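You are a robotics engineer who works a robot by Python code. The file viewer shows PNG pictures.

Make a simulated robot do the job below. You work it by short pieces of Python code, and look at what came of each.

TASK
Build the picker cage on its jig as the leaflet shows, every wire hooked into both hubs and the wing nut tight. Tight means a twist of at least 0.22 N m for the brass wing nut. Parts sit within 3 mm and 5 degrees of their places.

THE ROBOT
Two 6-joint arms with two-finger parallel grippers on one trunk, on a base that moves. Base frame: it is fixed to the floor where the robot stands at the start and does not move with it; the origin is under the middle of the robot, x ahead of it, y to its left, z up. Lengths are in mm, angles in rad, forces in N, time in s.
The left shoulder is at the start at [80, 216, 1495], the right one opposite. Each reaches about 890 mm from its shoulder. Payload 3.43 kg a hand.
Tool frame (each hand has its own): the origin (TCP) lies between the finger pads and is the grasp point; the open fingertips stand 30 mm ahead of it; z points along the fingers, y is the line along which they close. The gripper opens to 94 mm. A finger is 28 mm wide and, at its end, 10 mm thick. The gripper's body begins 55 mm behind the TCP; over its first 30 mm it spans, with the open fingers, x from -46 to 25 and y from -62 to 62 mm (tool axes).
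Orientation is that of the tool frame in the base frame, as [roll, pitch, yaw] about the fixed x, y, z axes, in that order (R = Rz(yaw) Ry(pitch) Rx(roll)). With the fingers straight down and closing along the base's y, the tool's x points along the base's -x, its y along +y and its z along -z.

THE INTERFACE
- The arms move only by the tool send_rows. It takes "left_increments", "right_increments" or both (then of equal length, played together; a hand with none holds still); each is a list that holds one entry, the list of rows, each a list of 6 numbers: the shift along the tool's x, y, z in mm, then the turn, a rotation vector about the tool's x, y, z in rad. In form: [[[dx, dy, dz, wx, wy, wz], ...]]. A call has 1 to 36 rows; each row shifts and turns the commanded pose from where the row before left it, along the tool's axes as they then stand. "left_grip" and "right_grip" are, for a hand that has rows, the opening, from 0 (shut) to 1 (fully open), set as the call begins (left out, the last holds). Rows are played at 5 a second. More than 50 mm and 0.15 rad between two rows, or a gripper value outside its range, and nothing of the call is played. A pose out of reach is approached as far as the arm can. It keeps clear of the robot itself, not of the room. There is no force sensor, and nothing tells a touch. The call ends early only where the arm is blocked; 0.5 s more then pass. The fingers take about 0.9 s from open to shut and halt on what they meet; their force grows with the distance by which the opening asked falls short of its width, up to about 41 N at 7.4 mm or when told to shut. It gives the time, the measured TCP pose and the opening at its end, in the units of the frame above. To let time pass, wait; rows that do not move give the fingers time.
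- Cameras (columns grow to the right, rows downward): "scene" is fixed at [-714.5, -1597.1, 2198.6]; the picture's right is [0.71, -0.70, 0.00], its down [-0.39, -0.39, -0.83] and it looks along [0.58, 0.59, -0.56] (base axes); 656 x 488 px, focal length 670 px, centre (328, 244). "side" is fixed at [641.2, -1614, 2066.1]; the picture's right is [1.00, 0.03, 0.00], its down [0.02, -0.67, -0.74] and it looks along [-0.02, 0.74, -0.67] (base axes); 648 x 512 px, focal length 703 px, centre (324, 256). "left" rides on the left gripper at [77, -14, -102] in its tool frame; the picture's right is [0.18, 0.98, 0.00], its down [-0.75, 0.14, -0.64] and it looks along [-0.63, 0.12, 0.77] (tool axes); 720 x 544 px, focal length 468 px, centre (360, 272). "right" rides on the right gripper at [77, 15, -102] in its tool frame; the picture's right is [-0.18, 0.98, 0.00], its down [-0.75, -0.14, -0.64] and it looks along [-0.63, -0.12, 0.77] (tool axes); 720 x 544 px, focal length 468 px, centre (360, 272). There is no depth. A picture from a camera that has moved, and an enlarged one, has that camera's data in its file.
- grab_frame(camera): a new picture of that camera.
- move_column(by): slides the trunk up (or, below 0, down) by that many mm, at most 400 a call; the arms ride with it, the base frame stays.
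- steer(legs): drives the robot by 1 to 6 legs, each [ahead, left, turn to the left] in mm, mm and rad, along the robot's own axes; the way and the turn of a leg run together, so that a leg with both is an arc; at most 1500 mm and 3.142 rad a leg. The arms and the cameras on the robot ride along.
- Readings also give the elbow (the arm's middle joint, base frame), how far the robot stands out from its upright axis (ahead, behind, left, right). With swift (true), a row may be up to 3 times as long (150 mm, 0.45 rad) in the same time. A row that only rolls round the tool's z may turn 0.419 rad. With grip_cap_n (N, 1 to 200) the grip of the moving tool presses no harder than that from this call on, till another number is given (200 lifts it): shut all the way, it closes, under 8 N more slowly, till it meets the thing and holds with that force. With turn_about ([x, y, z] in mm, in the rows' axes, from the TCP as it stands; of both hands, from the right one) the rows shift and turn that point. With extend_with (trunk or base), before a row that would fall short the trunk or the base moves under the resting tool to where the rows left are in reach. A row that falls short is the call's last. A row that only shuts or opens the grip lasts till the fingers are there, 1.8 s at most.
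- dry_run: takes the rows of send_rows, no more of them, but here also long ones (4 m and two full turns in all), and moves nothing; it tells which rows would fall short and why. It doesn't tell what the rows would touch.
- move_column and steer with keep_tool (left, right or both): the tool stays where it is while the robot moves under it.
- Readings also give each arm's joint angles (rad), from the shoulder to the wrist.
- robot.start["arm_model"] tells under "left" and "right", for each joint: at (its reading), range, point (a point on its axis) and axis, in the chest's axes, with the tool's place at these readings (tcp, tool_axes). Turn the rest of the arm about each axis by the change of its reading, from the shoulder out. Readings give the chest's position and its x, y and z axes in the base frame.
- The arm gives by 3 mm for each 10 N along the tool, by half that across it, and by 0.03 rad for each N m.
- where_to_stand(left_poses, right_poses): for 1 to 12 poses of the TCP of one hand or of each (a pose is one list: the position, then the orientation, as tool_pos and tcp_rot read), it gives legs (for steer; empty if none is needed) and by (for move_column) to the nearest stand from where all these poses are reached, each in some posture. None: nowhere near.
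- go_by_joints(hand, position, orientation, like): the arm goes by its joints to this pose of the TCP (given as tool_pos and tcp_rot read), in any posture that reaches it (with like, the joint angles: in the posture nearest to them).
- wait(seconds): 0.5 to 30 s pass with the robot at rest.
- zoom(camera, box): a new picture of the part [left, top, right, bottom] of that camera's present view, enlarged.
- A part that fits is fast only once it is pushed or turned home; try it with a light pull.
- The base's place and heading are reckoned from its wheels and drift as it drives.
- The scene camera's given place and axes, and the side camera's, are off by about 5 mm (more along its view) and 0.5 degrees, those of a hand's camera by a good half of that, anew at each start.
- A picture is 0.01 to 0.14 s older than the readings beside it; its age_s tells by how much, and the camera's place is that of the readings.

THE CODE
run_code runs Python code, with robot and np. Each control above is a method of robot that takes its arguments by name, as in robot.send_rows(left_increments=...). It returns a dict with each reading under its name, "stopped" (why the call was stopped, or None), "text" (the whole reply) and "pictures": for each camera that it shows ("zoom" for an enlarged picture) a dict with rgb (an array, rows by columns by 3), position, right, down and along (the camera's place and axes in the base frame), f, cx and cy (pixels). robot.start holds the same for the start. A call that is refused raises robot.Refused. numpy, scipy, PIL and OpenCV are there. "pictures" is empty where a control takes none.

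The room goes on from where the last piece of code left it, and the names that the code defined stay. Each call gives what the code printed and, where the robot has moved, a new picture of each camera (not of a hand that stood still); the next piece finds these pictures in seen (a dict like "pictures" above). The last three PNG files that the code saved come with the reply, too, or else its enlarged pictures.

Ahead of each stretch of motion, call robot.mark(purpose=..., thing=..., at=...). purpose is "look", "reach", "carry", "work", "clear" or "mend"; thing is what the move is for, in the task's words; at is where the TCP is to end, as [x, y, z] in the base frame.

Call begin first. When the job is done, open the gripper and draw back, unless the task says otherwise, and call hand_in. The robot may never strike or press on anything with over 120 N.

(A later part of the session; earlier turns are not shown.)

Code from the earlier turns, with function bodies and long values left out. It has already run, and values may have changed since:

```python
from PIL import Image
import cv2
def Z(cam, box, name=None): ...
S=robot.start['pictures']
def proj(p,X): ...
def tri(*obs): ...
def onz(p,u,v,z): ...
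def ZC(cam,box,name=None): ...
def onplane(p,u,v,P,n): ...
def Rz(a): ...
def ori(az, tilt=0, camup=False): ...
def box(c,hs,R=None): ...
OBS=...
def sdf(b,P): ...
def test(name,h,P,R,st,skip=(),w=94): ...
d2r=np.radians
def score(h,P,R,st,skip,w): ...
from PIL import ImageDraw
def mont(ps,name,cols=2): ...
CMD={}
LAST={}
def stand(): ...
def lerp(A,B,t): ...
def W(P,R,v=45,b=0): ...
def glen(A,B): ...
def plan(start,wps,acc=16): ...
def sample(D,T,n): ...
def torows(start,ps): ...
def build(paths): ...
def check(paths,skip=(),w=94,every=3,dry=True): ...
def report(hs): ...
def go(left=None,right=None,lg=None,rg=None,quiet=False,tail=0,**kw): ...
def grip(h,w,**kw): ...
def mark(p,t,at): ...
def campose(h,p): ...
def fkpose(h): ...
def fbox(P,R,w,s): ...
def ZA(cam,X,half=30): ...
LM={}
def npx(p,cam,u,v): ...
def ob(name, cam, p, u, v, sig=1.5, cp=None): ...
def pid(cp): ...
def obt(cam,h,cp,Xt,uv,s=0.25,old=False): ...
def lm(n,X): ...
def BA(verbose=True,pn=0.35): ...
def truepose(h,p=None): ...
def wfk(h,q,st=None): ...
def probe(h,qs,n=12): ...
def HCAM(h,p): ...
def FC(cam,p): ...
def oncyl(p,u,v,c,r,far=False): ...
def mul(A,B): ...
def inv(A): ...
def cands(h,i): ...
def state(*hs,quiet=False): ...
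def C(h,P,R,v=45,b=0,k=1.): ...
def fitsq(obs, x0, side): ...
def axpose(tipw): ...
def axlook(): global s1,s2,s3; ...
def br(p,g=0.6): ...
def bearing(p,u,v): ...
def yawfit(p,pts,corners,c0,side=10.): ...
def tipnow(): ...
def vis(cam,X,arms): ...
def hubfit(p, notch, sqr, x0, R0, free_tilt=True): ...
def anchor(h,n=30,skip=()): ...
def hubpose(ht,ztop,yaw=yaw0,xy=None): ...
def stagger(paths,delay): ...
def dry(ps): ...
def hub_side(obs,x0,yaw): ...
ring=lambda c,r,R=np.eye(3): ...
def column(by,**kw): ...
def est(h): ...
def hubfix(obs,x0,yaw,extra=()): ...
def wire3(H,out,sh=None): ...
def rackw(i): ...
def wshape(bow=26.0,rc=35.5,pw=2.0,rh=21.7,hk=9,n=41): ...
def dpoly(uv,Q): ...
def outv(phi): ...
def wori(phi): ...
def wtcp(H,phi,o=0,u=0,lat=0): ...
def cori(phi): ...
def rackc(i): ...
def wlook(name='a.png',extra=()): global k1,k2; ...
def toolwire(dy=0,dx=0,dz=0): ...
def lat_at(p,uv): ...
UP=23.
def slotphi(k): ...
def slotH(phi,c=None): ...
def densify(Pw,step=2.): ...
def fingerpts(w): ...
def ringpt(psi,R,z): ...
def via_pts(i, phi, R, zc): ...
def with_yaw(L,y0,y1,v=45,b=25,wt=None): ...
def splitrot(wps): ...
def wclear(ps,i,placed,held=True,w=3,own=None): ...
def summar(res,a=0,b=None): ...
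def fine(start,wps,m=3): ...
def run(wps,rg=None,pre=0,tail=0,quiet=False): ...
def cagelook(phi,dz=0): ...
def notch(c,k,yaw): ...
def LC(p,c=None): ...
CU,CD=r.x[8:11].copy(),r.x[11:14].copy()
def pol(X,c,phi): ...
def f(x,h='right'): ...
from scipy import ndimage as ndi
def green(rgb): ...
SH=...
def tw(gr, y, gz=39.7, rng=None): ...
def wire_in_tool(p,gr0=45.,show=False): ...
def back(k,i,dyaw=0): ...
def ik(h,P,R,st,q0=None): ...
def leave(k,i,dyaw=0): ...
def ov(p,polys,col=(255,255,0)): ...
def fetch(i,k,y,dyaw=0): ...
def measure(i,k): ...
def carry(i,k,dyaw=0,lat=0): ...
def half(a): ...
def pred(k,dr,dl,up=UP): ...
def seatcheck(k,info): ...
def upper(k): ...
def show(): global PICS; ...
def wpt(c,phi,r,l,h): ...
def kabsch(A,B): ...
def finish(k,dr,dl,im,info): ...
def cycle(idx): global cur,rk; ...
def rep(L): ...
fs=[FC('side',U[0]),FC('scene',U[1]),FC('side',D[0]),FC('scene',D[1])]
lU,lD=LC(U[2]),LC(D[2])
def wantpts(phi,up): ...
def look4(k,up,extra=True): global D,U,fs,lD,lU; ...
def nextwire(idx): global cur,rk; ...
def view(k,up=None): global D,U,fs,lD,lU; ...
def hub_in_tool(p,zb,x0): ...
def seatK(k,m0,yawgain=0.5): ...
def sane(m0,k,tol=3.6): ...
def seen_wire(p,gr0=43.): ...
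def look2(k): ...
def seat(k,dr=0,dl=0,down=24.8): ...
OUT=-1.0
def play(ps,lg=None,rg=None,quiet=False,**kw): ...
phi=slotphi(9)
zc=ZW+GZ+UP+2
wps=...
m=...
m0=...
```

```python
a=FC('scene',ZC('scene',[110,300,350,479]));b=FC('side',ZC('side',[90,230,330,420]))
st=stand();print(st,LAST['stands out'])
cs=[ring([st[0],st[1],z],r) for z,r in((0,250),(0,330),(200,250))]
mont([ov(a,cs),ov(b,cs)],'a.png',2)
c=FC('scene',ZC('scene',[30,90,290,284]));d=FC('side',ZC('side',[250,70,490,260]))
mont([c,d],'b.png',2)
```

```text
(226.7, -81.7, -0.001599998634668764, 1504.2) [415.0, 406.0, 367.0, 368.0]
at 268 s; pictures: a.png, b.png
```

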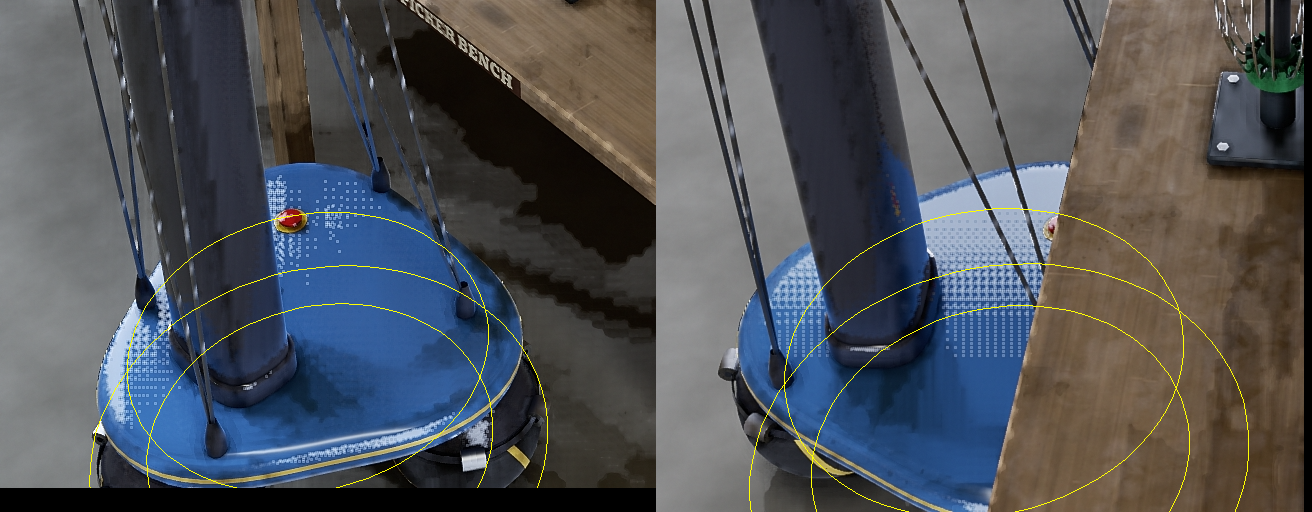

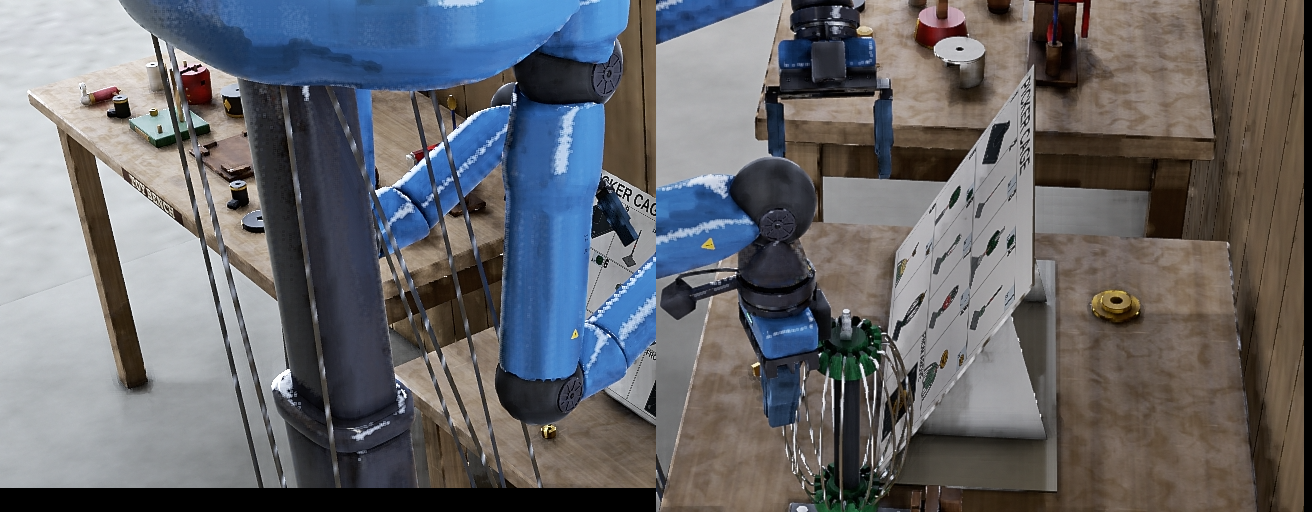

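```python
o=np.array([st[0],st[1],0])
print('button',tri((a,290,219),(b,396,228))[0]-o);print('rear stay',tri((a,215,452),(b,124,385))[0]-o)
for z in(220,260):
    print(z,[tuple(np.round(onz(a,u,v,z)-o)[:2].astype(int)) for u,v in((268,167),(320,164),(380,176),(440,222),(500,280),(522,335),(505,385),(440,440),(340,465),(240,482),(150,470),(100,410),(110,340),(160,265))])
    print(z,[tuple(np.round(onz(b,u,v,z)-o)[:2].astype(int)) for u,v in((410,163),(340,172),(265,203),(160,245),(95,295),(82,350),(100,402),(160,445),(240,485),(300,510))])
print('stay feet',[np.round(onz(a,u,v,300)-o) for u,v in((380,185),(466,310),(215,445),(145,300))])
e=FC('scene',ZC('scene',[180,400,340,487]));mont([e],'a.png',1)
```

```text
button [ 75.312 132.058 290.449]
rear stay [-226.544 -109.14   265.493]
220 [(np.int64(156), np.int64(307)), (np.int64(217), np.int64(256)), (np.int64(266), np.int64(170)), (np.int64(268), np.int64(32)), (np.int64(254), np.int64(-116)), (np.int64(208), np.int64(-213)), (np.int64(132), np.int64(-260)), (np.int64(11), np.int64(-267)), (np.int64(-106), np.int64(-205)), (np.int64(-214), np.int64(-136)), (np.int64(-285), np.int64(-39)), (np.int64(-279), np.int64(89)), (np.int64(-204), np.int64(183)), (np.int64(-76), np.int64(253))]
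220 [(np.int64(67), np.int64(320)), (np.int64(-27), np.int64(301)), (np.int64(-121), np.int64(239)), (np.int64(-247), np.int64(160)), (np.int64(-312), np.int64(71)), (np.int64(-307), np.int64(-20)), (np.int64(-266), np.int64(-101)), (np.int64(-180), np.int64(-164)), (np.int64(-74), np.int64(-219)), (np.int64(2), np.int64(-252))]
260 [(np.int64(134), np.int64(270)), (np.int64(194), np.int64(220)), (np.int64(242), np.int64(136)), (np.int64(244), np.int64(0)), (np.int64(230), np.int64(-144)), (np.int64(184), np.int64(-239)), (np.int64(110), np.int64(-286)), (np.int64(-8), np.int64(-292)), (np.int64(-123), np.int64(-232)), (np.int64(-228), np.int64(-164)), (np.int64(-298), np.int64(-69)), (np.int64(-292), np.int64(57)), (np.int64(-219), np.int64(149)), (np.int64(-94), np.int64(217))]
260 [(np.int64(75), np.int64(280)), (np.int64(-18), np.int64(261)), (np.int64(-109), np.int64(201)), (np.int64(-232), np.int64(123)), (np.int64(-297), np.int64(36)), (np.int64(-292), np.int64(-53)), (np.int64(-251), np.int64(-132)), (np.int64(-167), np.int64(-193)), (np.int64(-63), np.int64(-247)), (np.int64(11), np.int64(-280))]
stay feet [array([206.,  88., 300.]), array([ 137., -180.,  300.]), array([-233., -124.,  300.]), array([-162.,  141.,  300.])]
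at 268 s; pictures: a.png
```

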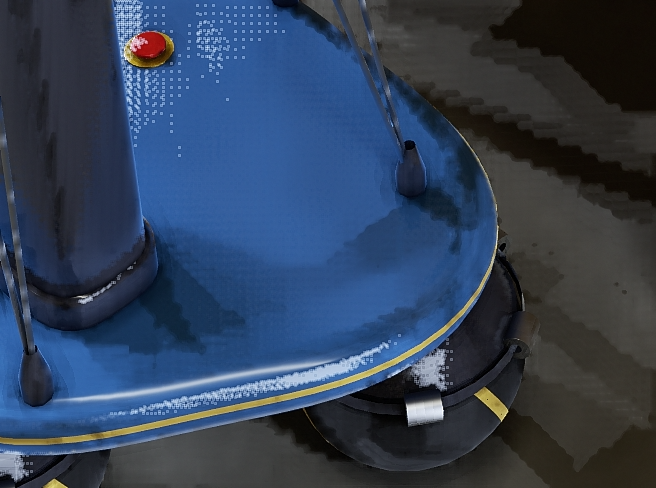

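```python
import time
OBS.pop('wires',None);OBS['cage']=box([601,-236.6,935],[52,52,91])
t0=time.time();r=ik('left',np.array([905.5,193.7,785]),ori(0,0),(290,80,d2r(-70),1504));print(time.time()-t0,r[:3]);print(np.round(r[3]))
# table legs
print(onz(FC('scene',S['scene']),216,352,0) if 0 else '')
f=FC('scene',ZC('scene',[170,220,290,309]));g=FC('side',ZC('side',[250,110,350,189]));mont([f,g],'a.png',2)
```

```text
0.003717184066772461 (array([ 1.511,  0.278,  0.   ,  0.826, -0.   , -1.104, -0.289]), 0.0014446621257374836, 0.3562885315045232)
[[ 520.   79. 1606.]
 [ 520.   79. 1504.]
 [ 549.   87. 1400.]
 [ 650.  117. 1166.]
 [ 721.  139. 1087.]
 [ 905.  194.  990.]
 [ 906.  194.  920.]]
at 268 s; pictures: a.png
```

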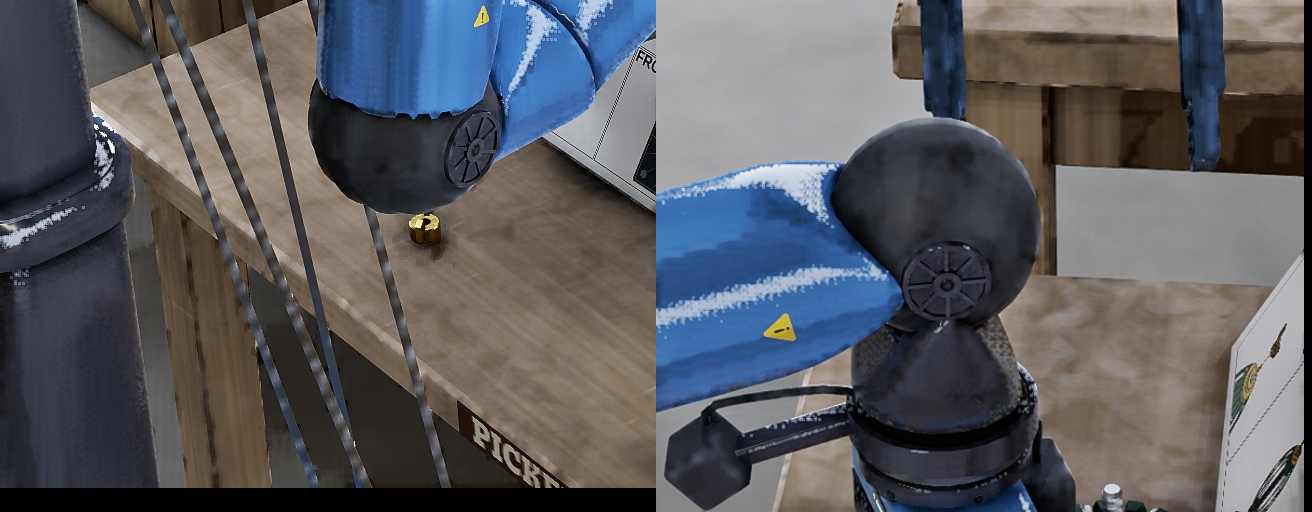

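```python
from scipy.spatial import ConvexHull
TY=d2r(-3.33)
LEGS=[box([504,315,0],[27,27,1000],Rz(TY)),box([520,680,0],[30,30,1000],Rz(TY))]
_a=np.linspace(0,2*np.pi,36,endpoint=False)
_c=np.vstack([np.c_[205*np.cos(t)+150*np.cos(_a),205*np.sin(t)+150*np.sin(_a)] for t in d2r(np.array([60,180,300]))]);_h=_c[ConvexHull(_c).vertices]
FOOT=np.vstack([_h[i]+(_h[(i+1)%len(_h)]-_h[i])*s for i in range(len(_h)) for s in np.linspace(0,1,max(2,int(np.linalg.norm(_h[(i+1)%len(_h)]-_h[i])/20)),endpoint=False)])
STAYS=np.array([[153,75],[90,-137],[140,140],[140,-140],[-190,-110],[-140,130]],float)
def baseclear(x,y,h):
    R=Rz(h)[:2,:2];F=np.c_[FOOT@R.T+[x,y],np.zeros(len(FOOT))];d=min(sdf(b,F).min() for b in LEGS)
    if min(np.hypot(b[0][0]-x,b[0][1]-y) for b in LEGS)<250: d=-99
    T=np.c_[STAYS@R.T+[x,y],np.full(len(STAYS),720)];return d,float(sdf(OBS['table'],T).min())-8
CAP=np.array([905.6,193.6,750.])
def cappose(az,tilt,camup=False,hz=7.2):
    R=ori(az,tilt,camup);tip=30 if tilt==0 else 30
    # lowest finger corner 5 mm above the table, pads over the boss
    low=30*np.cos(tilt)+14*np.sin(tilt);d=np.array([np.cos(az),np.sin(az),0.]);fw=30*np.sin(tilt)-14*np.cos(tilt)*min(1,tilt/d2r(25))*0.6
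    return CAP+[0,0,5+low]-fw*d,R
res=[]
t0=time.time()
for h in('left','right'):
  for hd in (range(-120,11,15) if h=='left' else range(30,121,15)):
    for y in range(-100,501,50):
        xs=[x for x in range(100,341,10) if min(baseclear(x,y,d2r(hd)))>=25]
        if not xs: continue
        x=max(xs);best=(-99,)
        for zt in(1505,1440,1370,1280,1200):
            for az,tl in[(0,0),(-90,15),(-90,30),(-60,30),(-60,45),(-90,45),(-120,25),(180,12),(-40,45)]:
                P,R=cappose(d2r(az),d2r(tl));sh=np.r_[Rz(d2r(hd))[:2,:2]@[80,216 if h=='left' else -216]+[x,y],zt]
                if np.linalg.norm(P-205*R[:,2]-sh)>668: continue
                s,mg=score(h,P,R,(x,y,d2r(hd),zt),('table',),50)
                if mg>0.03 and s>best[0]: best=(s,zt,az,tl,round(mg,2))
        if best[0]>-99: res.append((best[0],h,hd,x,y)+best[1:])
res.sort(reverse=True);print(time.time()-t0)
for r in res[:45]: print(r)
print([r for r in res if r[4]<=100][:14])
```

```text
11.798799276351929
(22, 'left', -45, 190, 450, 1200, -120, 25, 0.35)
(22, 'left', -60, 190, 500, 1200, -120, 25, 0.28)
(19, 'right', 105, 150, 200, 1280, -90, 45, 0.07)
(19, 'right', 90, 260, 250, 1440, -90, 45, 0.35)
(19, 'right', 90, 190, 400, 1280, -90, 45, 0.05)
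(19, 'right', 90, 160, 350, 1280, -90, 45, 0.15)
(19, 'right', 90, 130, 300, 1280, -90, 45, 0.25)
(19, 'right', 75, 190, 450, 1370, -90, 45, 0.32)
(19, 'right', 75, 140, 500, 1280, -90, 30, 0.17)
(19, 'right', 75, 140, 400, 1280, -90, 45, 0.43)
(19, 'right', 75, 110, 350, 1280, -90, 45, 0.53)
(19, 'right', 60, 190, 500, 1370, -90, 45, 0.6)
(19, 'right', 60, 130, 450, 1280, -90, 45, 0.6)
(19, 'right', 60, 100, 400, 1200, -90, 45, 0.39)
(19, 'right', 45, 290, 450, 1440, -90, 45, 0.75)
(19, 'right', 45, 130, 500, 1280, -90, 45, 0.62)
(19, 'right', 30, 130, 500, 1200, -90, 45, 0.44)
(19, 'left', -15, 190, 350, 1200, -90, 45, 0.62)
(19, 'left', -15, 180, 300, 1200, -90, 45, 0.63)
(19, 'left', -30, 190, 400, 1200, -90, 30, 0.52)
(19, 'left', -30, 160, 350, 1200, -90, 30, 0.5)
(19, 'left', -30, 130, 300, 1200, -90, 45, 0.57)
(19, 'left', -30, 120, 250, 1200, -90, 45, 0.53)
(19, 'left', -30, 120, 200, 1200, -90, 45, 0.46)
(19, 'left', -45, 140, 500, 1200, -90, 45, 0.67)
(19, 'left', -45, 140, 400, 1200, -90, 30, 0.47)
(19, 'left', -45, 110, 350, 1200, -90, 45, 0.53)
(19, 'left', -45, 100, 300, 1200, -90, 45, 0.49)
(19, 'left', -45, 100, 250, 1200, -90, 45, 0.42)
(19, 'left', -60, 130, 450, 1280, -90, 45, 0.67)
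(19, 'left', -60, 100, 400, 1200, -90, 45, 0.5)
(19, 'left', -75, 230, 400, 1370, -90, 45, 0.61)
(19, 'left', -75, 220, 350, 1370, -90, 45, 0.5)
(19, 'left', -75, 130, 500, 1280, -90, 45, 0.71)
(19, 'left', -75, 110, 450, 1200, -90, 45, 0.46)
(19, 'left', -90, 260, 450, 1440, -90, 45, 0.34)
(19, 'left', -90, 130, 500, 1280, -90, 45, 0.41)
(19, 'left', -105, 150, 500, 1280, -90, 45, 0.06)
(16, 'right', 75, 240, 300, 1370, -90, 45, 0.53)
(16, 'left', -90, 250, 400, 1370, -90, 45, 0.22)
(13, 'right', 60, 240, 350, 1370, -90, 45, 0.52)
(13, 'right', 30, 120, 450, 1200, -90, 45, 0.42)
(12, 'right', 45, 230, 400, 1370, -90, 45, 0.55)
(11, 'left', -30, 120, 150, 1200, -90, 45, 0.42)
(11, 'left', -45, 100, 200, 1200, -90, 45, 0.37)
[(-4, 'left', -30, 140, 100, 1200, -90, 45, 0.31), (-5, 'left', -15, 180, 50, 1200, -90, 45, 0.32), (-9, 'left', 0, 230, 0, 1200, -90, 45, 0.32), (-11, 'right', 105, 160, 100, 1370, -60, 45, 0.24), (-11, 'left', 0, 200, 50, 1280, -60, 45, 0.8), (-11, 'left', 0, 190, 100, 1280, -60, 45, 0.75), (-11, 'left', -15, 160, 100, 1280, -60, 45, 0.79), (-15, 'left', -15, 210, 0, 1370, -60, 45, 0.61), (-16, 'left', -30, 190, 50, 1370, -60, 45, 0.8), (-16, 'left', -45, 160, 100, 1370, -60, 45, 0.79), (-17, 'right', 90, 140, 100, 1370, -60, 45, 0.61), (-18, 'right', 105, 180, 50, 1370, -60, 45, 0.35), (-19, 'right', 120, 180, 0, 1280, -60, 45, 0.08), (-20, 'left', 0, 230, -50, 1280, -60, 45, 0.65)]
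at 268 s; pictures: none, as the robot has not moved
```

```python
from matplotlib.path import Path as _MP
```

```text
Traceback (most recent call last):
  File "code137", line 1, in <module>
    from matplotlib.path import Path as _MP
ModuleNotFoundError: No module named 'matplotlib'
at 268 s; pictures: none, as the robot has not moved
```

```python
_eq=ConvexHull(_h).equations
def baseclear(x,y,h):
    R=Rz(h)[:2,:2];C=np.vstack([(np.array([[sx*b[1][0],sy*b[1][1],0] for sx in(-1,0,1) for sy in(-1,0,1)])@b[2].T+b[0])[:,:2] for b in LEGS]);c=(C-[x,y])@R
    d=float((c@_eq[:,:2].T+_eq[:,2]).max(1).min())
    T=np.c_[STAYS@R.T+[x,y],np.full(len(STAYS),720)];return d,float(sdf(OBS['table'],T).min())-8
OBS['prop']=box([775,82,835],[40,160,85],Rz(TY))
def shoulder(h,st): return np.r_[Rz(st[2])[:2,:2]@[80,216 if h=='left' else -216]+st[:2],st[3]]
def placepose(az,tilt,up=0):
    P,R=cappose(az,tilt);return P-CAP+np.r_[CU[:2],CU[2]+up],R
res=[];t0=time.time()
for hd in(-10,-15,-20,-25,-30,-35,-40):
  for y in range(260,441,20):
    xs=[x for x in range(80,341,5) if min(baseclear(x,y,d2r(hd)))>=25]
    if not xs: continue
    x=max(xs);out=[]
    for tl in(30,35,40,45):
      best=(-99,)
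      for zt in(1340,1300,1260,1220,1180):
        stt=(x,y,d2r(hd),zt);sh=shoulder('left',np.array(stt))
        azp=np.arctan2(*(CU-sh)[1::-1]);P2,R2=placepose(azp,d2r(tl),40);D2=np.linalg.norm(P2-205*R2[:,2]-sh)
        for az in(-105,-90,-80,-70,-60):
            P,R=cappose(d2r(az),d2r(tl));D1=np.linalg.norm(P-205*R[:,2]-sh)
            if D1>660: continue
            s,mg=score('left',P,R,stt,('table',),50)
            if mg>0.05 and min(s,26)+zt/1000>best[0]: best=(min(s,26)+zt/1000,s,zt,az,round(D1),round(D2))
      out.append((tl,)+best[1:])
    sr=shoulder('right',np.array((x,y,d2r(hd),1500)));print(hd,x,y,'R jig %d nut %d'%(np.linalg.norm((CU-sr)[:2]),np.linalg.norm((LM['nut']-sr)[:2])),[o for o in out if len(o)>1 and o[1]>=15])
print(time.time()-t0)
```

```text
, 589)]
-15 170 280 R jig 500 nut 315 [(35, 26, 1180, -90, 659, 644), (40, 29, 1180, -90, 660, 626), (45, 20, 1220, -80, 654, 605)]
-15 175 300 R jig 508 nut 310 [(35, 30, 1180, -90, 660, 660), (40, 29, 1180, -90, 660, 642), (45, 20, 1220, -80, 653, 622)]
-15 185 320 R jig 512 nut 301 [(30, 19, 1180, -90, 658, 694), (35, 30, 1180, -90, 656, 675), (40, 29, 1180, -90, 655, 657), (45, 29, 1180, -90, 656, 640)]
-15 190 340 R jig 522 nut 299 [(30, 23, 1180, -90, 660, 711), (35, 30, 1180, -90, 657, 692), (40, 29, 1180, -90, 656, 674), (45, 29, 1180, -90, 657, 657)]
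-15 195 360 R jig 531 nut 299 [(30, 20, 1180, -80, 647, 728), (35, 30, 1180, -90, 660, 709), (40, 29, 1180, -90, 658, 691), (45, 29, 1180, -90, 658, 674)]
-15 200 380 R jig 542 nut 300 [(30, 20, 1180, -80, 650, 745), (35, 20, 1220, -80, 659, 722), (40, 22, 1220, -80, 655, 705), (45, 29, 1180, -90, 660, 691)]
-15 205 400 R jig 553 nut 302 [(30, 20, 1180, -80, 654, 762), (35, 20, 1180, -80, 648, 743), (40, 22, 1220, -80, 659, 722), (45, 20, 1220, -80, 656, 706)]
-15 190 420 R jig 578 nut 323 [(45, 20, 1180, -80, 660, 732)]
-15 180 440 R jig 599 nut 341 []
-20 150 260 R jig 522 nut 356 [(35, 20, 1180, -90, 657, 616), (40, 29, 1180, -90, 658, 598), (45, 20, 1220, -80, 652, 577)]
-20 160 280 R jig 524 nut 345 [(35, 25, 1180, -90, 651, 630), (40, 29, 1180, -90, 652, 612), (45, 29, 1180, -90, 654, 595)]
-20 165 300 R jig 531 nut 340 [(35, 28, 1180, -90, 651, 647), (40, 29, 1180, -90, 652, 629), (45, 29, 1180, -90, 653, 611)]
-20 170 320 R jig 539 nut 336 [(30, 18, 1180, -90, 653, 682), (35, 30, 1180, -90, 652, 663), (40, 29, 1180, -90, 652, 645), (45, 29, 1180, -90, 653, 628)]
-20 180 340 R jig 544 nut 329 [(30, 22, 1180, -90, 651, 697), (35, 30, 1180, -90, 648, 678), (40, 29, 1180, -90, 648, 660), (45, 29, 1180, -90, 648, 643)]
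-20 185 360 R jig 553 nut 328 [(30, 26, 1180, -90, 653, 714), (35, 30, 1180, -90, 650, 695), (40, 29, 1180, -90, 649, 677), (45, 29, 1180, -90, 649, 660)]
-20 195 380 R jig 559 nut 323 [(30, 30, 1180, -90, 652, 730), (35, 30, 1180, -90, 648, 711), (40, 29, 1180, -90, 647, 693), (45, 29, 1180, -90, 647, 676)]
-20 200 400 R jig 570 nut 325 [(30, 30, 1180, -90, 655, 747), (35, 30, 1180, -90, 652, 728), (40, 29, 1180, -90, 649, 710), (45, 29, 1180, -90, 649, 694)]
-20 185 420 R jig 594 nut 346 [(35, 20, 1180, -80, 654, 752), (40, 22, 1180, -80, 649, 734), (45, 20, 1180, -80, 646, 717)]
-20 175 440 R jig 616 nut 363 []
-25 135 260 R jig 553 nut 391 [(35, 17, 1180, -90, 655, 604), (40, 29, 1180, -90, 656, 586), (45, 29, 1180, -90, 659, 568)]
-25 140 280 R jig 559 nut 385 [(35, 21, 1180, -90, 654, 620), (40, 29, 1180, -90, 655, 602), (45, 29, 1180, -90, 657, 585)]
-25 150 300 R jig 561 nut 375 [(35, 26, 1180, -90, 648, 634), (40, 29, 1180, -90, 649, 616), (45, 29, 1180, -90, 651, 599)]
-25 160 320 R jig 564 nut 366 [(30, 16, 1180, -90, 645, 668), (35, 29, 1220, -90, 659, 644), (40, 29, 1220, -90, 660, 627), (45, 29, 1180, -90, 646, 614)]
-25 170 340 R jig 568 nut 359 [(30, 21, 1180, -90, 642, 683), (35, 30, 1220, -90, 655, 660), (40, 29, 1220, -90, 656, 642), (45, 29, 1220, -90, 658, 626)]
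-25 180 360 R jig 572 nut 352 [(30, 25, 1180, -90, 640, 698), (35, 30, 1220, -90, 652, 675), (40, 29, 1220, -90, 652, 658), (45, 29, 1220, -90, 654, 641)]
-25 185 380 R jig 582 nut 352 [(30, 26, 1220, -90, 657, 711), (35, 30, 1220, -90, 655, 693), (40, 29, 1220, -90, 654, 675), (45, 29, 1220, -90, 655, 659)]
-25 195 400 R jig 588 nut 349 [(30, 30, 1220, -90, 656, 727), (35, 30, 1220, -90, 653, 709), (40, 29, 1220, -90, 652, 691), (45, 29, 1220, -90, 653, 675)]
-25 185 420 R jig 609 nut 365 [(30, 30, 1180, -90, 658, 753), (35, 30, 1180, -90, 654, 735), (40, 29, 1180, -90, 652, 717), (45, 29, 1180, -90, 651, 700)]
-25 170 440 R jig 634 nut 386 [(35, 20, 1180, -80, 657, 758), (40, 22, 1180, -80, 652, 740), (45, 20, 1180, -80, 649, 723)]
-30 125 260 R jig 581 nut 420 [(40, 27, 1180, -90, 651, 571), (45, 29, 1180, -90, 655, 554)]
-30 130 280 R jig 586 nut 415 [(35, 18, 1180, -90, 648, 605), (40, 29, 1180, -90, 649, 587), (45, 29, 1180, -90, 652, 570)]
-30 135 300 R jig 592 nut 410 [(35, 23, 1180, -90, 647, 621), (40, 29, 1180, -90, 648, 603), (45, 29, 1180, -90, 650, 586)]
-30 145 320 R jig 594 nut 401 [(35, 26, 1220, -90, 657, 631), (40, 29, 1220, -90, 658, 614), (45, 29, 1180, -90, 644, 601)]
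-30 155 340 R jig 597 nut 394 [(30, 18, 1180, -90, 639, 670), (35, 30, 1220, -90, 653, 646), (40, 29, 1220, -90, 653, 629), (45, 29, 1220, -90, 656, 612)]
-30 165 360 R jig 601 nut 387 [(30, 23, 1180, -90, 636, 685), (35, 30, 1220, -90, 649, 662), (40, 29, 1220, -90, 650, 644), (45, 29, 1220, -90, 651, 628)]
-30 175 380 R jig 606 nut 382 [(30, 27, 1180, -90, 634, 700), (35, 30, 1220, -90, 647, 677), (40, 29, 1220, -90, 647, 660), (45, 29, 1220, -90, 648, 644)]
-30 190 400 R jig 608 nut 373 [(30, 29, 1220, -90, 643, 710), (35, 30, 1260, -90, 658, 690), (40, 29, 1260, -90, 658, 673), (45, 29, 1260, -90, 660, 658)]
-30 190 420 R jig 622 nut 380 [(30, 30, 1220, -90, 651, 729), (35, 30, 1220, -90, 648, 711), (40, 29, 1220, -90, 647, 694), (45, 29, 1220, -90, 647, 677)]
-30 170 440 R jig 650 nut 406 [(30, 20, 1180, -80, 646, 759), (35, 30, 1180, -90, 658, 740), (40, 29, 1180, -90, 655, 722), (45, 29, 1180, -90, 654, 705)]
-35 115 260 R jig 609 nut 450 [(40, 24, 1180, -90, 648, 556), (45, 29, 1180, -90, 652, 538)]
-35 115 280 R jig 618 nut 449 [(35, 15, 1180, -90, 648, 592), (40, 28, 1180, -90, 650, 573), (45, 29, 1180, -90, 653, 556)]
-35 120 300 R jig 624 nut 445 [(35, 19, 1180, -90, 646, 608), (40, 29, 1180, -90, 648, 590), (45, 29, 1180, -90, 651, 572)]
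-35 130 320 R jig 625 nut 436 [(35, 24, 1180, -90, 641, 622), (40, 29, 1220, -90, 658, 600), (45, 29, 1180, -90, 644, 587)]
-35 135 340 R jig 632 nut 434 [(30, 15, 1180, -90, 642, 658), (35, 27, 1220, -90, 656, 634), (40, 29, 1220, -90, 657, 617), (45, 29, 1220, -90, 660, 600)]
-35 150 360 R jig 631 nut 422 [(30, 20, 1180, -90, 634, 671), (35, 30, 1220, -90, 647, 648), (40, 29, 1220, -90, 648, 630), (45, 29, 1220, -90, 650, 614)]
-35 165 380 R jig 632 nut 412 [(30, 28, 1180, -105, 653, 685), (35, 30, 1260, -90, 658, 660), (40, 29, 1260, -90, 658, 643), (45, 29, 1220, -90, 642, 628)]
-35 175 400 R jig 637 nut 407 [(30, 27, 1220, -90, 640, 696), (35, 30, 1260, -90, 655, 676), (40, 29, 1260, -90, 656, 659), (45, 29, 1260, -90, 658, 643)]
-35 190 420 R jig 639 nut 400 [(30, 28, 1260, -90, 652, 708), (35, 30, 1260, -90, 650, 691), (40, 29, 1260, -90, 650, 674), (45, 29, 1260, -90, 651, 658)]
-35 180 440 R jig 660 nut 416 [(30, 30, 1220, -90, 651, 733), (35, 30, 1220, -90, 648, 714), (40, 29, 1220, -90, 646, 697), (45, 29, 1220, -90, 647, 681)]
-40 110 260 R jig 633 nut 474 [(40, 19, 1220, -90, 657, 533), (45, 29, 1180, -90, 646, 521)]
-40 110 280 R jig 642 nut 474 [(40, 25, 1180, -90, 643, 556), (45, 29, 1180, -90, 647, 539)]
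-40 110 300 R jig 652 nut 474 [(35, 16, 1180, -90, 643, 592), (40, 29, 1180, -90, 645, 574), (45, 29, 1180, -90, 648, 557)]
-40 115 320 R jig 658 nut 471 [(35, 20, 1180, -90, 642, 608), (40, 29, 1220, -90, 659, 586), (45, 29, 1180, -90, 646, 573)]
-40 120 340 R jig 664 nut 468 [(35, 25, 1180, -90, 641, 625), (40, 29, 1220, -90, 658, 602), (45, 29, 1180, -90, 644, 589)]
-40 130 360 R jig 667 nut 462 [(30, 16, 1180, -90, 637, 658), (35, 28, 1220, -90, 651, 635), (40, 29, 1220, -90, 653, 617), (45, 29, 1220, -90, 655, 601)]
-40 145 380 R jig 666 nut 451 [(30, 24, 1180, -105, 656, 672), (35, 30, 1220, -90, 643, 648), (40, 29, 1220, -90, 644, 631), (45, 29, 1220, -90, 646, 615)]
-40 160 400 R jig 667 nut 442 [(30, 30, 1180, -105, 649, 686), (35, 30, 1260, -90, 654, 661), (40, 29, 1260, -90, 654, 644), (45, 29, 1260, -90, 657, 628)]
-40 180 420 R jig 664 nut 429 [(30, 26, 1260, -90, 645, 692), (35, 30, 1260, -90, 643, 674), (40, 29, 1260, -90, 644, 657), (45, 29, 1260, -90, 646, 642)]
-40 190 440 R jig 670 nut 427 [(30, 30, 1260, -90, 644, 709), (35, 30, 1260, -90, 642, 691), (40, 29, 1260, -90, 642, 674), (45, 29, 1260, -90, 643, 658)]
8.510639905929565
at 268 s; pictures: none, as the robot has not moved
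```

```python
ST2=np.array([152,335,d2r(-28),1205.]);print(baseclear(*ST2[:3]));TILT=d2r(38)
P,R=cappose(d2r(-90),TILT);print(P);test('cap',"left",P,R,tuple(ST2),('table',),50)
HL=(np.array([902,245,860.]),R);test('hover','left',*HL,tuple(ST2),(),60)
for dz in(100,200,300): test('hover+','left',HL[0]+[0,0,dz],R,tuple(ST2+[0,0,0,dz]),(),60)
sh=shoulder('left',ST2)
for az in(-90,-75,-69): test('place %d'%az,'left',*placepose(d2r(az),TILT,35),tuple(ST2),('cage','axle'),40)
top=tuple(ST2[:3])+(1504,)
test('nut','right',np.array([506.5,57,783]),ori(d2r(0),0),top,('table',),40)
for z in(1066,1095): test('screw','right',np.array([601,-236.6,z]),ori(d2r(-35),0),top,('cage','axle'),40)
def rel(P,R,a,b):
    # pose that rides with the robot from stand a to stand b
    T=Rz(b[2]-a[2]);return T@(np.array(P)-[a[0],a[1],a[3]])+[b[0],b[1],b[3]],T@R
st=np.array(stand());TL=rel(*HL,ST2,st);print(TL[0])
phi=slotphi(9);Pr,Rr=CMD['right']
paths={'left':[W([670,55,1150],lerp(CMD['left'],TL,0.35)[1],35,50),W(*TL,40)],'right':[W(Pr+40*outv(phi)+[0,0,13],Rr,14,8),W(Pr+52*outv(phi)+[0,0,24],cori(phi),14)]}
check(paths,skip=('cage',),w={'left':94,'right':9},every=2)
print('right after',rel(Pr+52*outv(phi)+[0,0,24],Rr,st,ST2)[0])
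```

```text
(31.88179334013367, 92.67109959672456)
[905.6   205.451 787.26 ]
cap [ 0.23  0.79  0.    0.81  0.64 -1.43 -1.35] err 0.0 mg 0.57 elbow [598. 414. 977.] [('prop', 29), ('leaf', 39), ('wall', 118)]
hover [ 0.29  0.75  0.    1.11  0.65 -1.68 -1.24] err 0.0 mg 0.33 elbow [593. 434. 966.] [('prop', 28), ('leaf', 65), ('table', 77)]
hover+ [ 0.29  0.75  0.    1.11  0.65 -1.68 -1.24] err 0.0 mg 0.33 elbow [ 593.  434. 1066.] [('prop', 39), ('leaf', 47), ('wall', 124)]
hover+ [ 0.29  0.75  0.    1.11  0.65 -1.68 -1.24] err 0.0 mg 0.33 elbow [ 593.  434. 1166.] [('leaf', 62), ('prop', 114), ('wall', 124)]
hover+ [ 0.29  0.75  0.    1.11  0.65 -1.68 -1.24] err 0.0 mg 0.33 elbow [ 593.  434. 1266.] [('wall', 124), ('leaf', 129), ('prop', 211)]
place -90 [-0.64  1.26  0.    0.84  0.27 -1.49 -0.38] err 0.0 mg 0.52 elbow [ 476.  166. 1131.] [('rack', 167), ('leaf', 168), ('jig', 215)]
place -75 [-0.69  1.22  0.    0.93  0.08 -1.49 -0.11] err 0.0 mg 0.51 elbow [ 457.  161. 1116.] [('rack', 172), ('leaf', 177), ('jig', 215)]
place -69 [-0.72  1.22  0.    0.94 -0.   -1.49  0.  ] err 0.0 mg 0.51 elbow [ 450.  158. 1115.] [('rack', 174), ('leaf', 177), ('jig', 215)]
nut [-0.36  0.23  0.    0.89  0.   -1.12 -0.13] err 0.0 mg 0.85 elbow [ 239.   92. 1160.] [('leaf', 107), ('prop', 172), ('cage', 190)]
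screw [ 0.13  0.74  0.    0.98 -0.   -1.72 -0.01] err 0.0 mg 0.29 elbow [ 341.  -50. 1261.] [('rack', 139), ('leaf', 162), ('jig', 185)]
screw [ 0.13  0.74  0.    1.06 -0.   -1.8  -0.01] err 0.0 mg 0.20 elbow [ 343.  -52. 1263.] [('rack', 156), ('leaf', 174), ('jig', 214)]
[ 931.598  189.811 1159.2  ]
rows 13
  left 0 [ 587.   16. 1077.] [ 0.07 -0.21  0.    2.18  0.76 -1.84 -1.28] [('leaf', 133), ('prop', 152)]
  left 2 [ 631.   37. 1115.] [ 0.12 -0.07  0.    2.17  0.78 -1.93 -1.17] [('leaf', 116), ('prop', 169)]
  left 4 [ 689.   65. 1148.] [ 0.17  0.11  0.    2.09  0.79 -1.99 -1.08] [('leaf', 106), ('prop', 196)]
  left 6 [ 759.  101. 1153.] [ 0.22  0.28  0.    1.87  0.76 -1.95 -1.11] [('leaf', 105), ('prop', 201)]
  left 8 [ 830.  137. 1156.] [ 0.26  0.46  0.    1.61  0.71 -1.88 -1.15] [('leaf', 106), ('wall', 178)]
  left 10 [ 899.  173. 1158.] [ 0.28  0.65  0.    1.29  0.67 -1.76 -1.2 ] [('wall', 110), ('leaf', 124)]
  left 12 [ 932.  190. 1159.] [ 0.29  0.75  0.    1.11  0.65 -1.68 -1.24] [('wall', 79), ('leaf', 143)]
left worst (79, 'wall', 12) margin 0.02 err 0.0 dq 0.17
  right 0 [ 538. -259.  977.] [-0.17 -0.34  0.    2.12 -0.01 -1.78 -0.16] [('axle', 15), ('jig', 97)]
  right 2 [ 529. -262.  980.] [-0.17 -0.36  0.    2.15 -0.01 -1.78 -0.16] [('axle', 23), ('jig', 102)]
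  right 4 [ 520. -265.  983.] [-0.16 -0.39  0.    2.18 -0.01 -1.79 -0.17] [('axle', 33), ('jig', 107)]
  right 6 [ 511. -268.  986.] [-0.15 -0.41  0.    2.2  -0.01 -1.79 -0.18] [('axle', 43), ('jig', 113)]
  right 8 [ 503. -271.  990.] [-0.14 -0.44  0.    2.23 -0.01 -1.79 -0.19] [('axle', 52), ('jig', 120)]
  right 10 [ 495. -274.  996.] [-0.13 -0.46  0.    2.26 -0.   -1.8  -0.21] [('axle', 60), ('jig', 128)]
  right 12 [ 491. -275. 1000.] [-0.12 -0.47  0.    2.28 -0.   -1.81 -0.22] [('axle', 65), ('jig', 134)]
right worst (15, 'axle', 0) margin 0.20 err 0.0 dq 0.02
every row is in reach
right after [294.797  40.072 701.032]
at 268 s; pictures: scene, side
```

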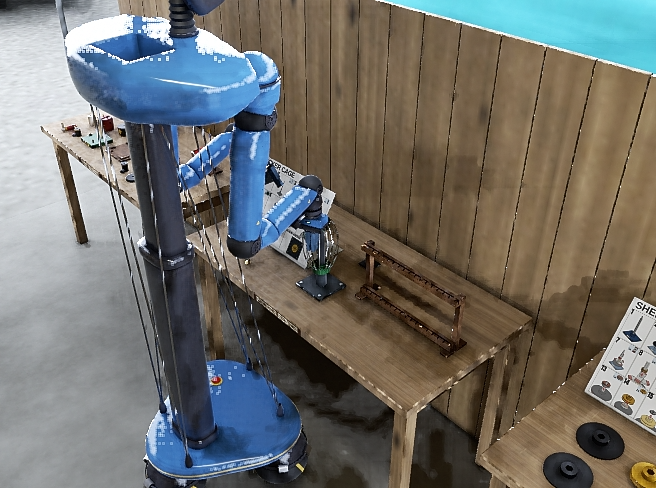

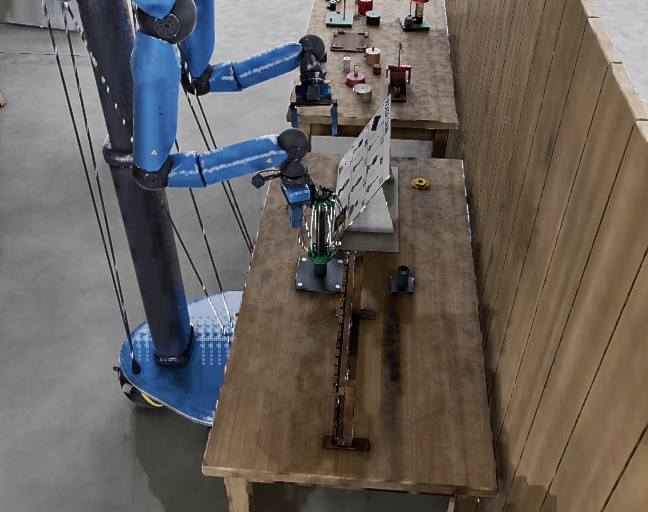

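```python
lU,lD=LC(Z('left',[235,195,415,331])),LC(Z('left',[235,0,475,181]));PW=[pred(k,0,0,0) for k in range(1,17)]
mont([ov(lU,[w[2:] for w in PW[:8]]),ov(lD,[w[2:-2] for w in PW[:8]])],'c.png',2)
paths['left'][0]=W([705,70,1135],lerp(CMD['left'],TL,0.4)[1],35,50)
ps=stagger(paths,{'right':3});t=dry(ps);print(t);assert 'every row' in t
mark('clear','wire 16',paths['right'][-1][0])
play(ps,lg=60,rg=9)
ims=[]
for cam in('side','scene'):
    ims.append(FC(cam,ZA(cam,np.r_[CU[:2],1005],30)))
for cam in('side','scene'):
    ims.append(FC(cam,ZA(cam,np.r_[CU[:2],865],30)))
mont(ims,'a.png',2);mont([ov(c,[w[2:-2] for w in PW]) for c in ims],'b.png',2)
```

```text
every row is in reach
left cmd [ 931.6  189.8 1159.2] meas-cmd [ 1.5  3.6 -0.7] fk-cmd [ 0.1  2.6 -0.4] rot [-0.006  0.001 -0.005] w 60.1 q [0.295, 0.757, 0.0, 1.096, 0.66, -1.681, -1.246] cz 1504.5 t 271.3
right cmd [ 490.9 -275.5 1000.2] meas-cmd [2.9 0.4 1.6] fk-cmd [ 0.5 -0.1  1.6] rot [ 0.    -0.002  0.003] w 8.8 q [-0.119, -0.473, 0.0, 2.29, -0.002, -1.812, -0.222] cz 1504.5 t 271.3
at 271 s; pictures: scene, right, left, side, c.png, a.png, b.png
```

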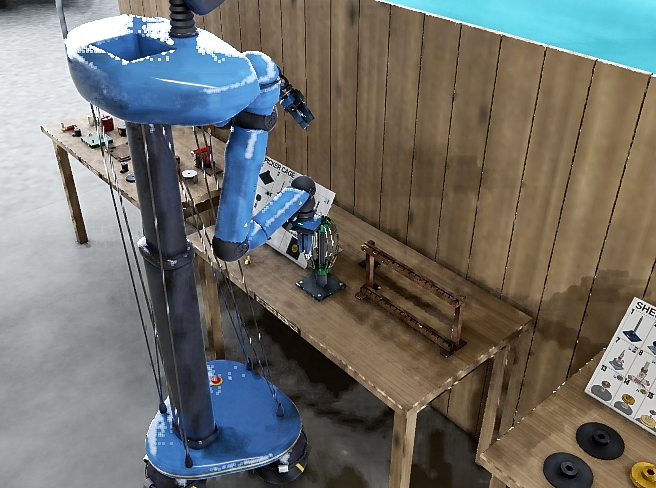

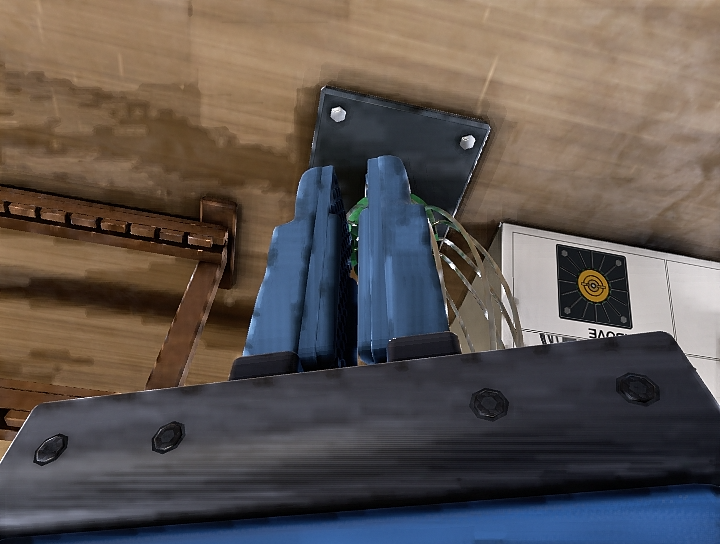

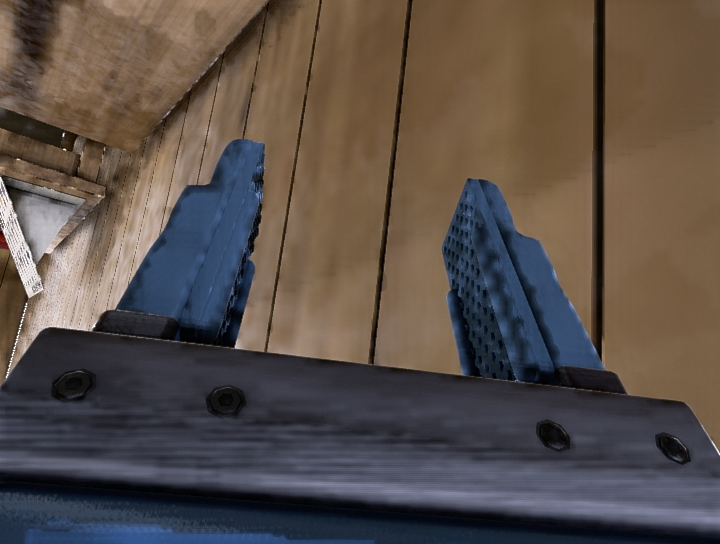

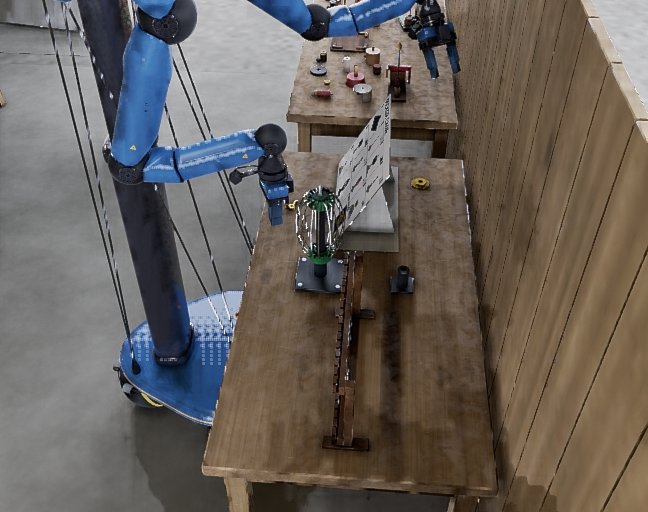

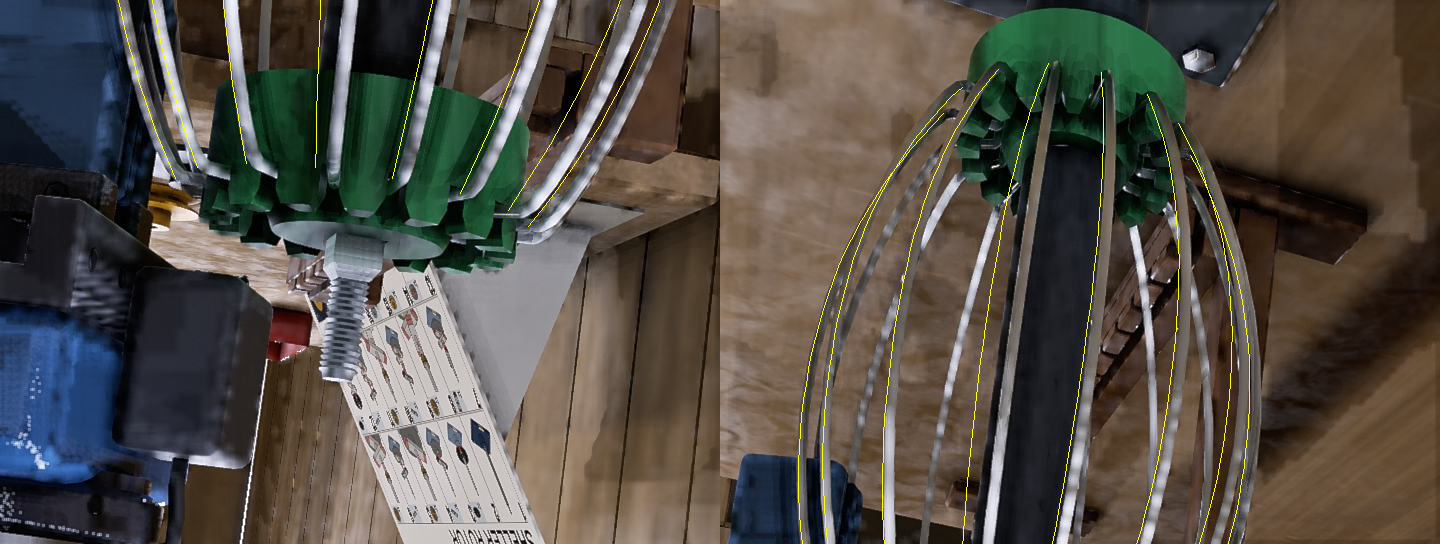

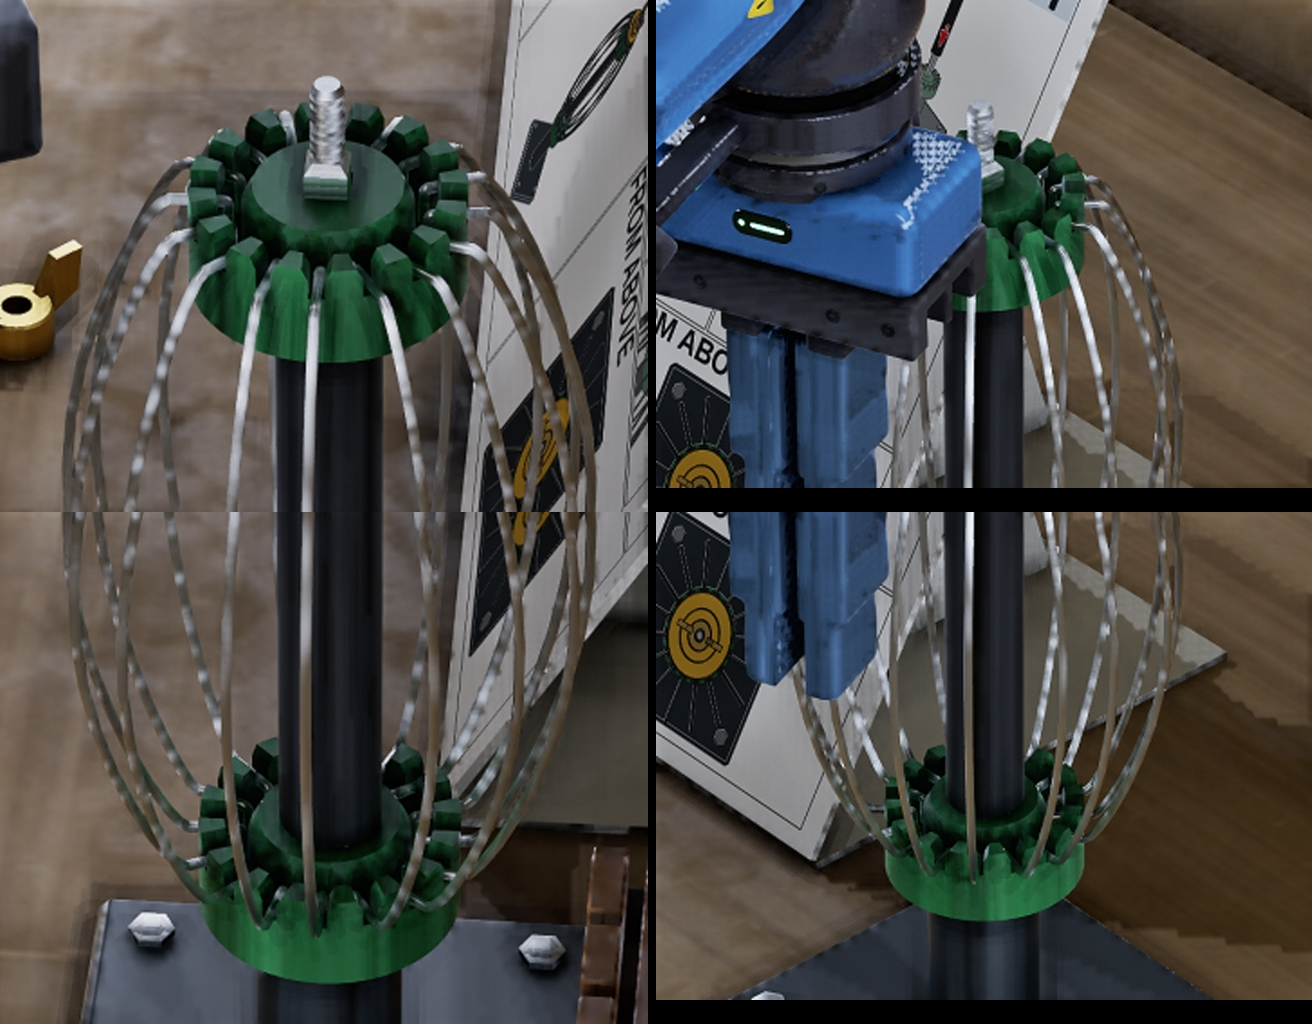

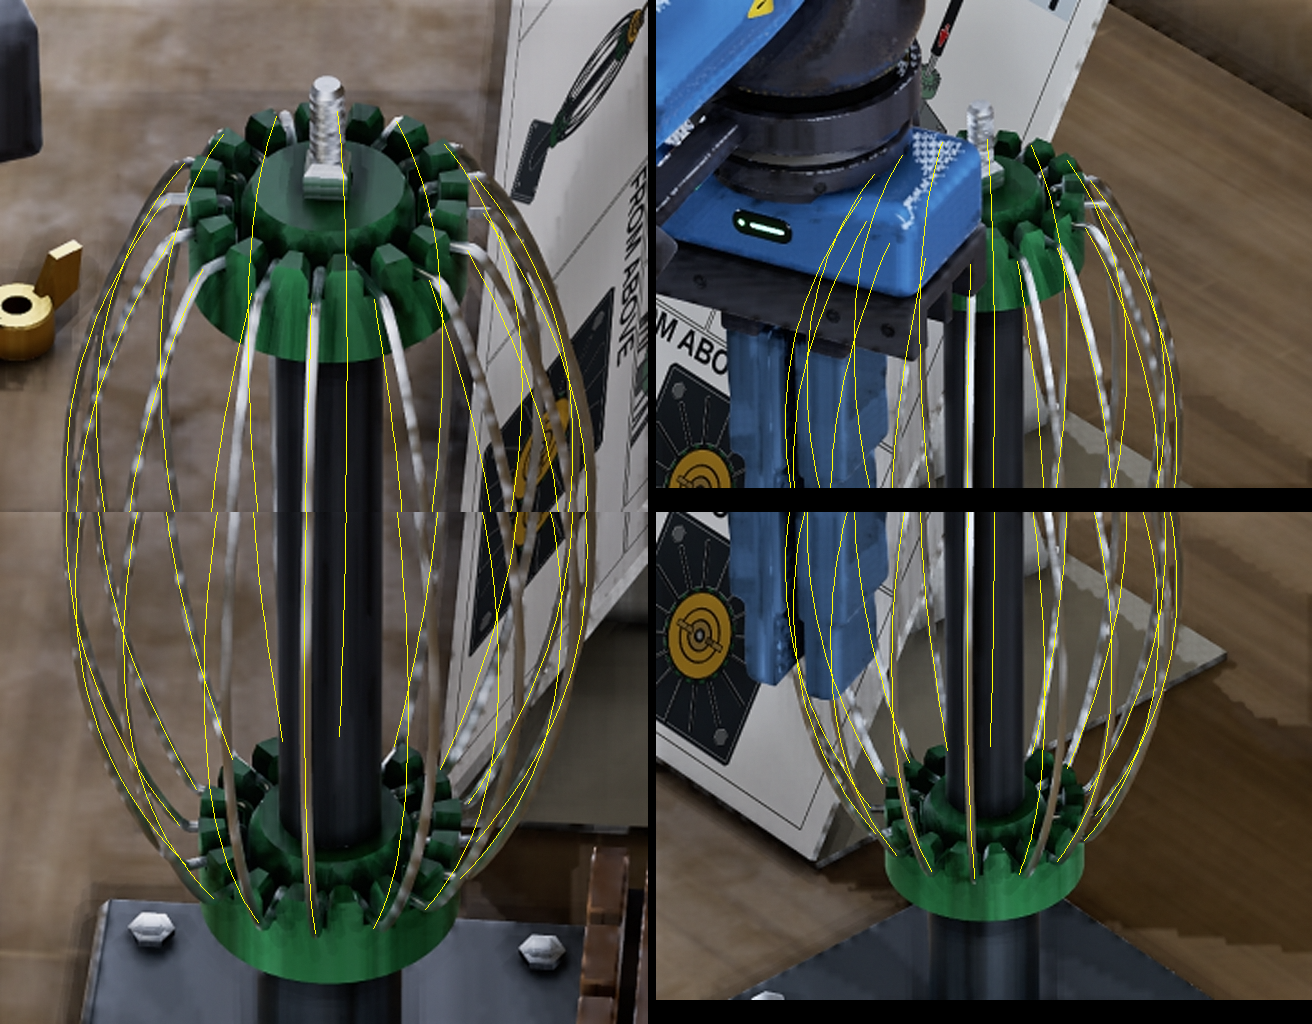

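```python
SHd=densify(np.c_[SH[2:-2],np.zeros(len(SH)-4)],1.0)[:,:2]
def wirepts(k,psi,dr=0,dl=0,sh=None):
    sh=SHd if sh is None else sh;phi=slotphi(k);t=(-sh[:,1]/176)[:,None];c=CU*(1-t)+CD*t;c=c+[0,0,-6.5]
    return c+28*outv(phi)+dl*outv(phi+np.pi/2)+(sh[:,:1]+0.2-28+dr)*outv(phi+psi)
def samp(p,X):
    uv=proj(p,X);return np.dstack([ndi.map_coordinates(p['rgb'][...,c].astype(float),[uv[:,1]-.5,uv[:,0]-.5],order=1) for c in range(3)])[0]
PS=d2r(np.arange(-20,20.01,0.5))
def strips(p,ks):
    out=[]
    for k in ks:
        a=np.stack([samp(p,wirepts(k,ps_)) for ps_ in PS],1);a=np.clip(a*1.5,0,255).astype(np.uint8);a=cv2.resize(a,(len(PS)*2,200),interpolation=cv2.INTER_LINEAR)
        im=Image.fromarray(a);d=ImageDraw.Draw(im)
        for g,c in((0,(255,255,0)),(-5,(0,255,255)),(5,(0,255,255)),(-10,(255,0,0)),(10,(255,0,0))):
            x=(g+20)*4+0.5
            for y0 in(0,96,190): d.line([(x,y0),(x,y0+9)],fill=c)
        d.text((2,2),str(k),fill=(255,255,255));out.append(np.pad(np.array(im),((0,4),(0,6),(0,0))))
    return out
import cv2
def cageviews():
    return [FC(cam,ZA(cam,np.r_[CU[:2],933],h)) for cam,h in(('side',52),('scene',52))]
cv_=cageviews();lD_old=lD
mont(strips(cv_[0],range(1,17))+strips(cv_[1],range(1,17))+strips(lD_old,range(1,9)),'a.png',8)
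mont(cv_,'b.png',2)
```

```text
at 271 s; pictures: a.png, b.png
```

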